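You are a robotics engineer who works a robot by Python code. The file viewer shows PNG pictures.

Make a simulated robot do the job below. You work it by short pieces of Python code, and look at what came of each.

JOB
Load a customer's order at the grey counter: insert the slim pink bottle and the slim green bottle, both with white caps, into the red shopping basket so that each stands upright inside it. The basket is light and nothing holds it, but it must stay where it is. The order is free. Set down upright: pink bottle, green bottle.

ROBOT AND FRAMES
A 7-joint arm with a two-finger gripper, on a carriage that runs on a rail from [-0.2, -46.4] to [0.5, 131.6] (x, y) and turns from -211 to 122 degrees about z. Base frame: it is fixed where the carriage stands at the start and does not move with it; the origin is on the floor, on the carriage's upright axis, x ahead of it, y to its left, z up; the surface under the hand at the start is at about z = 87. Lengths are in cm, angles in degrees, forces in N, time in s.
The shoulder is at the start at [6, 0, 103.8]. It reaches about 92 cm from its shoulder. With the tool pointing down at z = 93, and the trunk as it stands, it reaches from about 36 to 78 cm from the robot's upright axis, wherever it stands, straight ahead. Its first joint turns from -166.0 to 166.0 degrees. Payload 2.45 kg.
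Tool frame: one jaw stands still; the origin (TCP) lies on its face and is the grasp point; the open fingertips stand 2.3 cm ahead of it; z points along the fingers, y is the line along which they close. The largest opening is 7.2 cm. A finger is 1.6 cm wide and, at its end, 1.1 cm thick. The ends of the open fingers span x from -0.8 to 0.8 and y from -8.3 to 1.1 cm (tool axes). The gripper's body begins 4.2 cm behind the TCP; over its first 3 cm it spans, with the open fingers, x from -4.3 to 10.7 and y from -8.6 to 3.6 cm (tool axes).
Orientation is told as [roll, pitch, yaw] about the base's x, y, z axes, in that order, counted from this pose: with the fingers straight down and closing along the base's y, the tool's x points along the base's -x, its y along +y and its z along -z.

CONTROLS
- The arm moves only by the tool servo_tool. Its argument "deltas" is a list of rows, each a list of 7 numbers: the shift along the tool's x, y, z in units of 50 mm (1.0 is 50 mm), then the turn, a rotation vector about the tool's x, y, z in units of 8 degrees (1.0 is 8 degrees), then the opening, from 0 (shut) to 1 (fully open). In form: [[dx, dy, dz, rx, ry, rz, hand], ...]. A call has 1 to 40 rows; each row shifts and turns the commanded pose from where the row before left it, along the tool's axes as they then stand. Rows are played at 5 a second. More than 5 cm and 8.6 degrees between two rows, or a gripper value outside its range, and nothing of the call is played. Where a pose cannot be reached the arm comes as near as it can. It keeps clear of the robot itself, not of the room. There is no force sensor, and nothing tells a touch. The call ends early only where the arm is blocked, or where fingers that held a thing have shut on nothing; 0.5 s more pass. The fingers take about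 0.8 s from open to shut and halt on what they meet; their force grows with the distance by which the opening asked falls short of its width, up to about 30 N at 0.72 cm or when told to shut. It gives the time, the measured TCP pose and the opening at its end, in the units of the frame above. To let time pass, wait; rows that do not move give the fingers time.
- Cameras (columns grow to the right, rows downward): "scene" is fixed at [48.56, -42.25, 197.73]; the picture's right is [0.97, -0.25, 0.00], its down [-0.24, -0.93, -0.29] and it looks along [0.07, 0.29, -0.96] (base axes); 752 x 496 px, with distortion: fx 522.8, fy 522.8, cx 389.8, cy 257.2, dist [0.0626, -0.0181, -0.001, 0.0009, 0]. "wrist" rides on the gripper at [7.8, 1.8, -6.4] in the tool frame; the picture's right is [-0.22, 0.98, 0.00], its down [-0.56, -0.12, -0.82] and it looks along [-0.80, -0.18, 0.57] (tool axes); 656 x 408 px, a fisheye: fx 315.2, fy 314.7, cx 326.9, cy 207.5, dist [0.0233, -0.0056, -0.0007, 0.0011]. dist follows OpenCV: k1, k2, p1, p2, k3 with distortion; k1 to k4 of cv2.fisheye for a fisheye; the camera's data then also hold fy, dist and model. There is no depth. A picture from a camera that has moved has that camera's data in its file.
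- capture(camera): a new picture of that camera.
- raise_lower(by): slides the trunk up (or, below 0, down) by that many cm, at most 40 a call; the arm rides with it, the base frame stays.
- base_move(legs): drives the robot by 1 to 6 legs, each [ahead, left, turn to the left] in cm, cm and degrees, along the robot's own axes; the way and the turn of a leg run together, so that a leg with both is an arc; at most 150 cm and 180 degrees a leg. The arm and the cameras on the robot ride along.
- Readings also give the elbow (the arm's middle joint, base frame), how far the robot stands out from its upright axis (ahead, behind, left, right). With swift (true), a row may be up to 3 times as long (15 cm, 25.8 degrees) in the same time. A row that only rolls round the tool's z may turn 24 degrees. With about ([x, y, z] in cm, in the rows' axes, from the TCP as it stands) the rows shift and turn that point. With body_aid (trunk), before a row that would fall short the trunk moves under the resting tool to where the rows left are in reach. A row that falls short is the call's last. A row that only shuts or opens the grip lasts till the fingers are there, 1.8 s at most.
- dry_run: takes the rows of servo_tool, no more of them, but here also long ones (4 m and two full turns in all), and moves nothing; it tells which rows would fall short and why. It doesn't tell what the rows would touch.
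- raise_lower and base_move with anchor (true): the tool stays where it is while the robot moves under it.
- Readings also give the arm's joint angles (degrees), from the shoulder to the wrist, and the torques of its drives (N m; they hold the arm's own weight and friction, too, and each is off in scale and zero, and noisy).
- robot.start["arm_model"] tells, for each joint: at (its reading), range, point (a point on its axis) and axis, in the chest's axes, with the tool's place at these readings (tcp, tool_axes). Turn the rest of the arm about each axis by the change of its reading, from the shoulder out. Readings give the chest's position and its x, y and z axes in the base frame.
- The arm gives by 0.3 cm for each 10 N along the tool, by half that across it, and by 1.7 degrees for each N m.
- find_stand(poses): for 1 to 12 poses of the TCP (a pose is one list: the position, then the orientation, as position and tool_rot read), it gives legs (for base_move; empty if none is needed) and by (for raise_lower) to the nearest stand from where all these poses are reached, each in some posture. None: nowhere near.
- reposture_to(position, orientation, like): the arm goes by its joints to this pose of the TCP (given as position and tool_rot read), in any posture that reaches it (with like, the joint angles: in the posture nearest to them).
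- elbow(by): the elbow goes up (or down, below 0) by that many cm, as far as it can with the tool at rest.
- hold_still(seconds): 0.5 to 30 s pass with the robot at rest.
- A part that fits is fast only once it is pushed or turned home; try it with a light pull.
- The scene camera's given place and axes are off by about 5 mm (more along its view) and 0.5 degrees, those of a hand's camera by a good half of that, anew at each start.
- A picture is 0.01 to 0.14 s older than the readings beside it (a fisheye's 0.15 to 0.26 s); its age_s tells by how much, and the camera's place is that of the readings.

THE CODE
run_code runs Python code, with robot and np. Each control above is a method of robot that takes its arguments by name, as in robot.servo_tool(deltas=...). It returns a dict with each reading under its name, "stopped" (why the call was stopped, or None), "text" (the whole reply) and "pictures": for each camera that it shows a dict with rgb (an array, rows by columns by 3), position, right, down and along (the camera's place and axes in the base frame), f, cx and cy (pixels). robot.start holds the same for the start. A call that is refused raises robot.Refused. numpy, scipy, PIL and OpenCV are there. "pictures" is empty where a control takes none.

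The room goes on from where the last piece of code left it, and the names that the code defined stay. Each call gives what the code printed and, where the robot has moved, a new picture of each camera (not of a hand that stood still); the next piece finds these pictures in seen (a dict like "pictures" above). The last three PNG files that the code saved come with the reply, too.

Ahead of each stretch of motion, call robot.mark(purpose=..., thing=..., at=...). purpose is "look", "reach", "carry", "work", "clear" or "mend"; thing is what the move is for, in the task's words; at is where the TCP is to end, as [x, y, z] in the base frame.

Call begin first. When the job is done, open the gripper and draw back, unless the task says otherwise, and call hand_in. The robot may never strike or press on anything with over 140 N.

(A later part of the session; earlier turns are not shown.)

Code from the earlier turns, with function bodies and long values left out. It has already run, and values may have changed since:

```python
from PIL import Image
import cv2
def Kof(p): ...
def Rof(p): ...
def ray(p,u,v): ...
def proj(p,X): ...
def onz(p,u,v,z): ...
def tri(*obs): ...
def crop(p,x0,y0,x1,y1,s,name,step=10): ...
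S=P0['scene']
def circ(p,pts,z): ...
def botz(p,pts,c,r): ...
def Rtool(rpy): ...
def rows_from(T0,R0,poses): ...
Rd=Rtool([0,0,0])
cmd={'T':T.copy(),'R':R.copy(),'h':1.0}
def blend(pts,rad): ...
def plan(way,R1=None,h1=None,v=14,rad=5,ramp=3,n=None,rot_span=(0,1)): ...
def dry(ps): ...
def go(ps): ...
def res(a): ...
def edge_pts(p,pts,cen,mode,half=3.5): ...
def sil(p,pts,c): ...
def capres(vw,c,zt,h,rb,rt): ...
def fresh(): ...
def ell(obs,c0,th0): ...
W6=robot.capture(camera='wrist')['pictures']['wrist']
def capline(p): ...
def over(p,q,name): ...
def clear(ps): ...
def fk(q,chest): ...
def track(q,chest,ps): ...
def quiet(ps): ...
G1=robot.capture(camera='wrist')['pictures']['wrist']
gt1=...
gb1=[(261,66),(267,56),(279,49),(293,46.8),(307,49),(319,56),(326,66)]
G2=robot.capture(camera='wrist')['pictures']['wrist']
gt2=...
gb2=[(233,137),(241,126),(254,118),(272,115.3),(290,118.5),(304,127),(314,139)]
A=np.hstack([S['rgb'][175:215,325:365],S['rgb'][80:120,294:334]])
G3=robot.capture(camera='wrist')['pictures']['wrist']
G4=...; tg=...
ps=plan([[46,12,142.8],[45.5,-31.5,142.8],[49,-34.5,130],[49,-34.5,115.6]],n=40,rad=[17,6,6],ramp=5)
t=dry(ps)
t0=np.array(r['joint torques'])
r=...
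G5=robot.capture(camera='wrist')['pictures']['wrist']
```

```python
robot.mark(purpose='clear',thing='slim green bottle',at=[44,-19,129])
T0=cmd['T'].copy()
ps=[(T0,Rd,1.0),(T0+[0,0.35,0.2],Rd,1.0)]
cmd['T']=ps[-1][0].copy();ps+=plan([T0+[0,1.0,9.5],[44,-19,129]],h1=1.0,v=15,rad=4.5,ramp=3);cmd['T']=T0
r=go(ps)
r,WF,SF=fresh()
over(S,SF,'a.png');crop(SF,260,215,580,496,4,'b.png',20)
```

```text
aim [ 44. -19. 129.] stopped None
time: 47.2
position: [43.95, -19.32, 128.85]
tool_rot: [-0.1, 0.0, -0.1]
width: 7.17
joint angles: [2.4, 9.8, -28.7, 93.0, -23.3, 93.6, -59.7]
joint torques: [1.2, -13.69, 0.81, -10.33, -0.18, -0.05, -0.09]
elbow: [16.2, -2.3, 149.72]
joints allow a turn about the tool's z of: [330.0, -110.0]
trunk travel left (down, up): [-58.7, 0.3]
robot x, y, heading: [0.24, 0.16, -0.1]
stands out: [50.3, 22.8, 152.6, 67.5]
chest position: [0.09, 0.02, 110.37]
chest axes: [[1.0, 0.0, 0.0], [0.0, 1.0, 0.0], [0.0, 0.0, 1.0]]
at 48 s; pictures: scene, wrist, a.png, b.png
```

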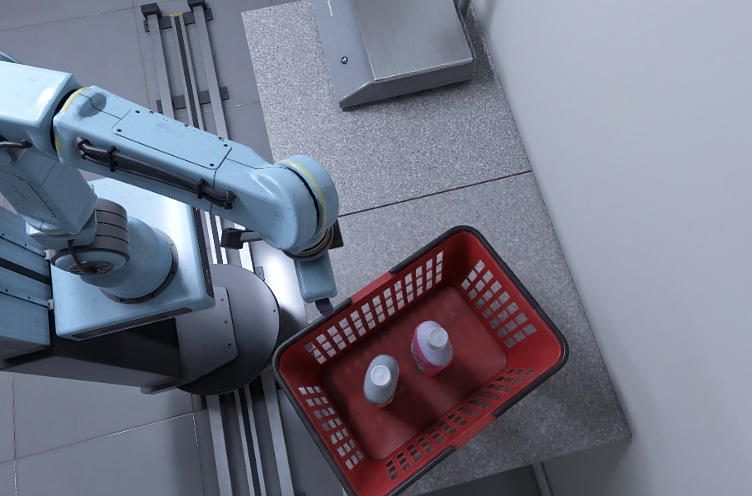

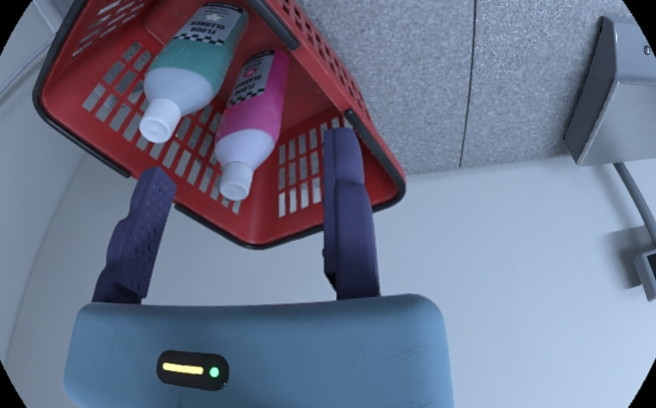

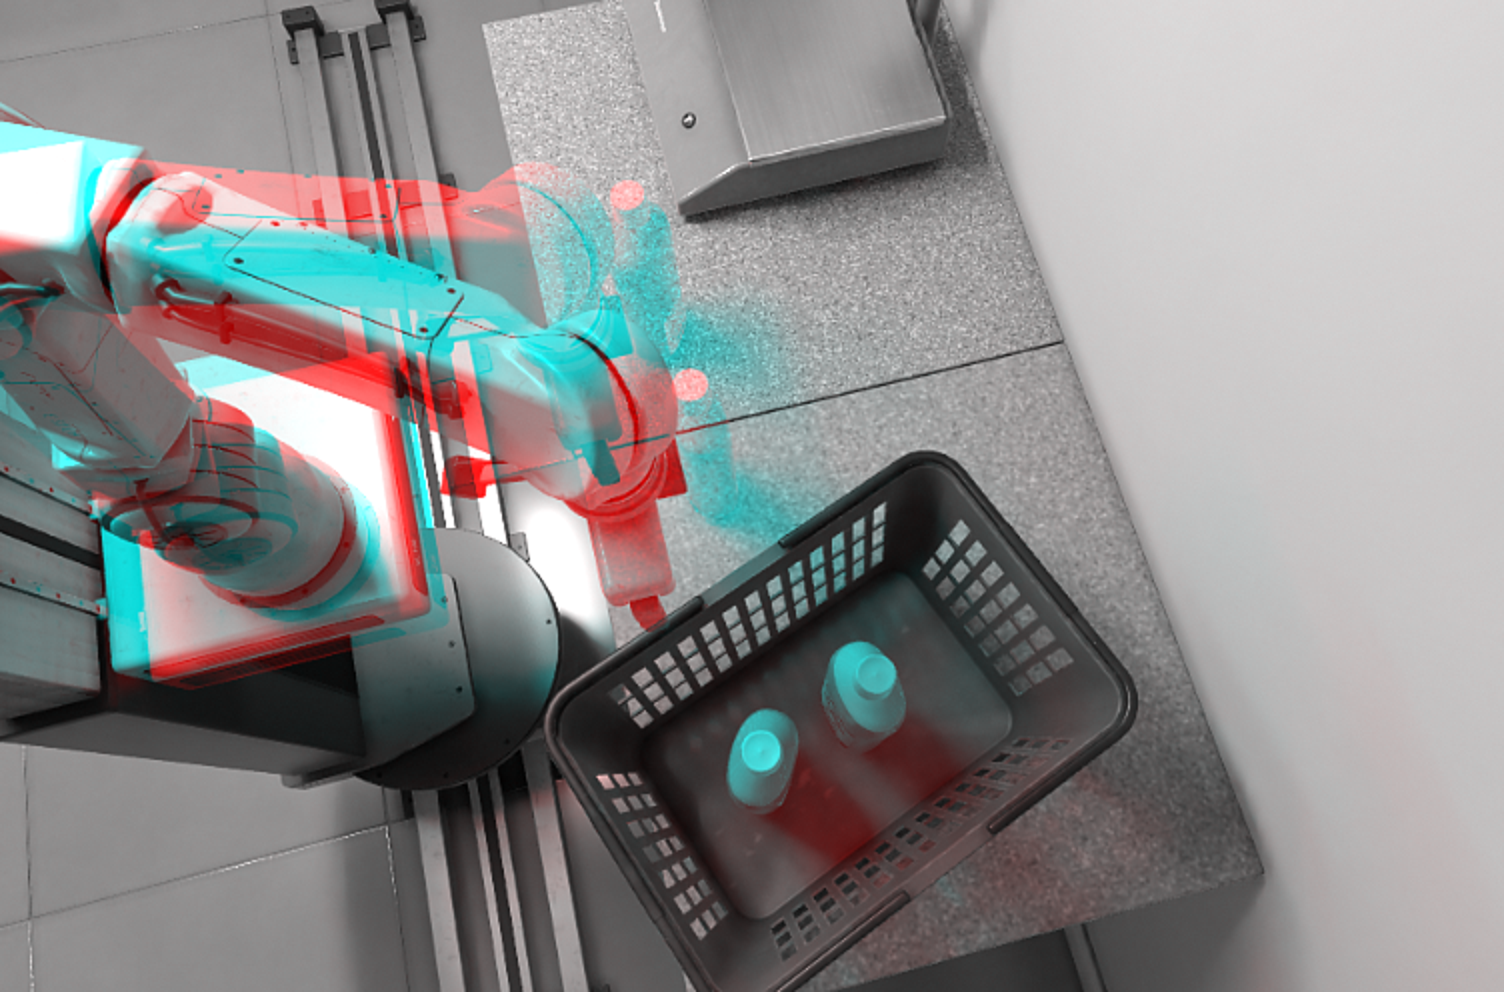

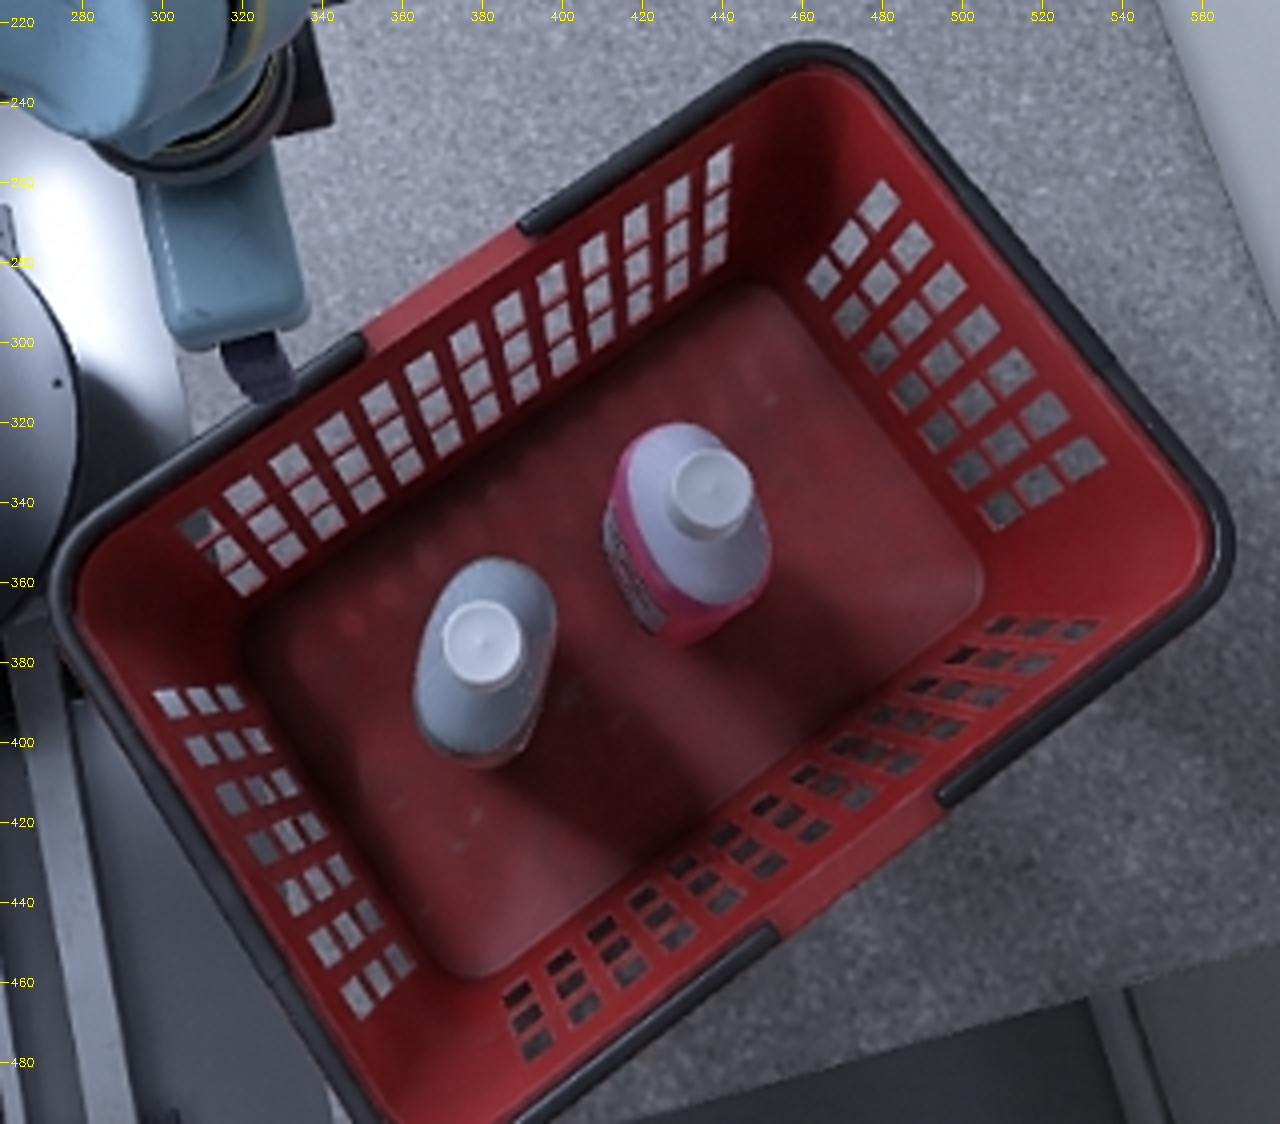

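Request:
hand_in()

```text
Handed in.
```

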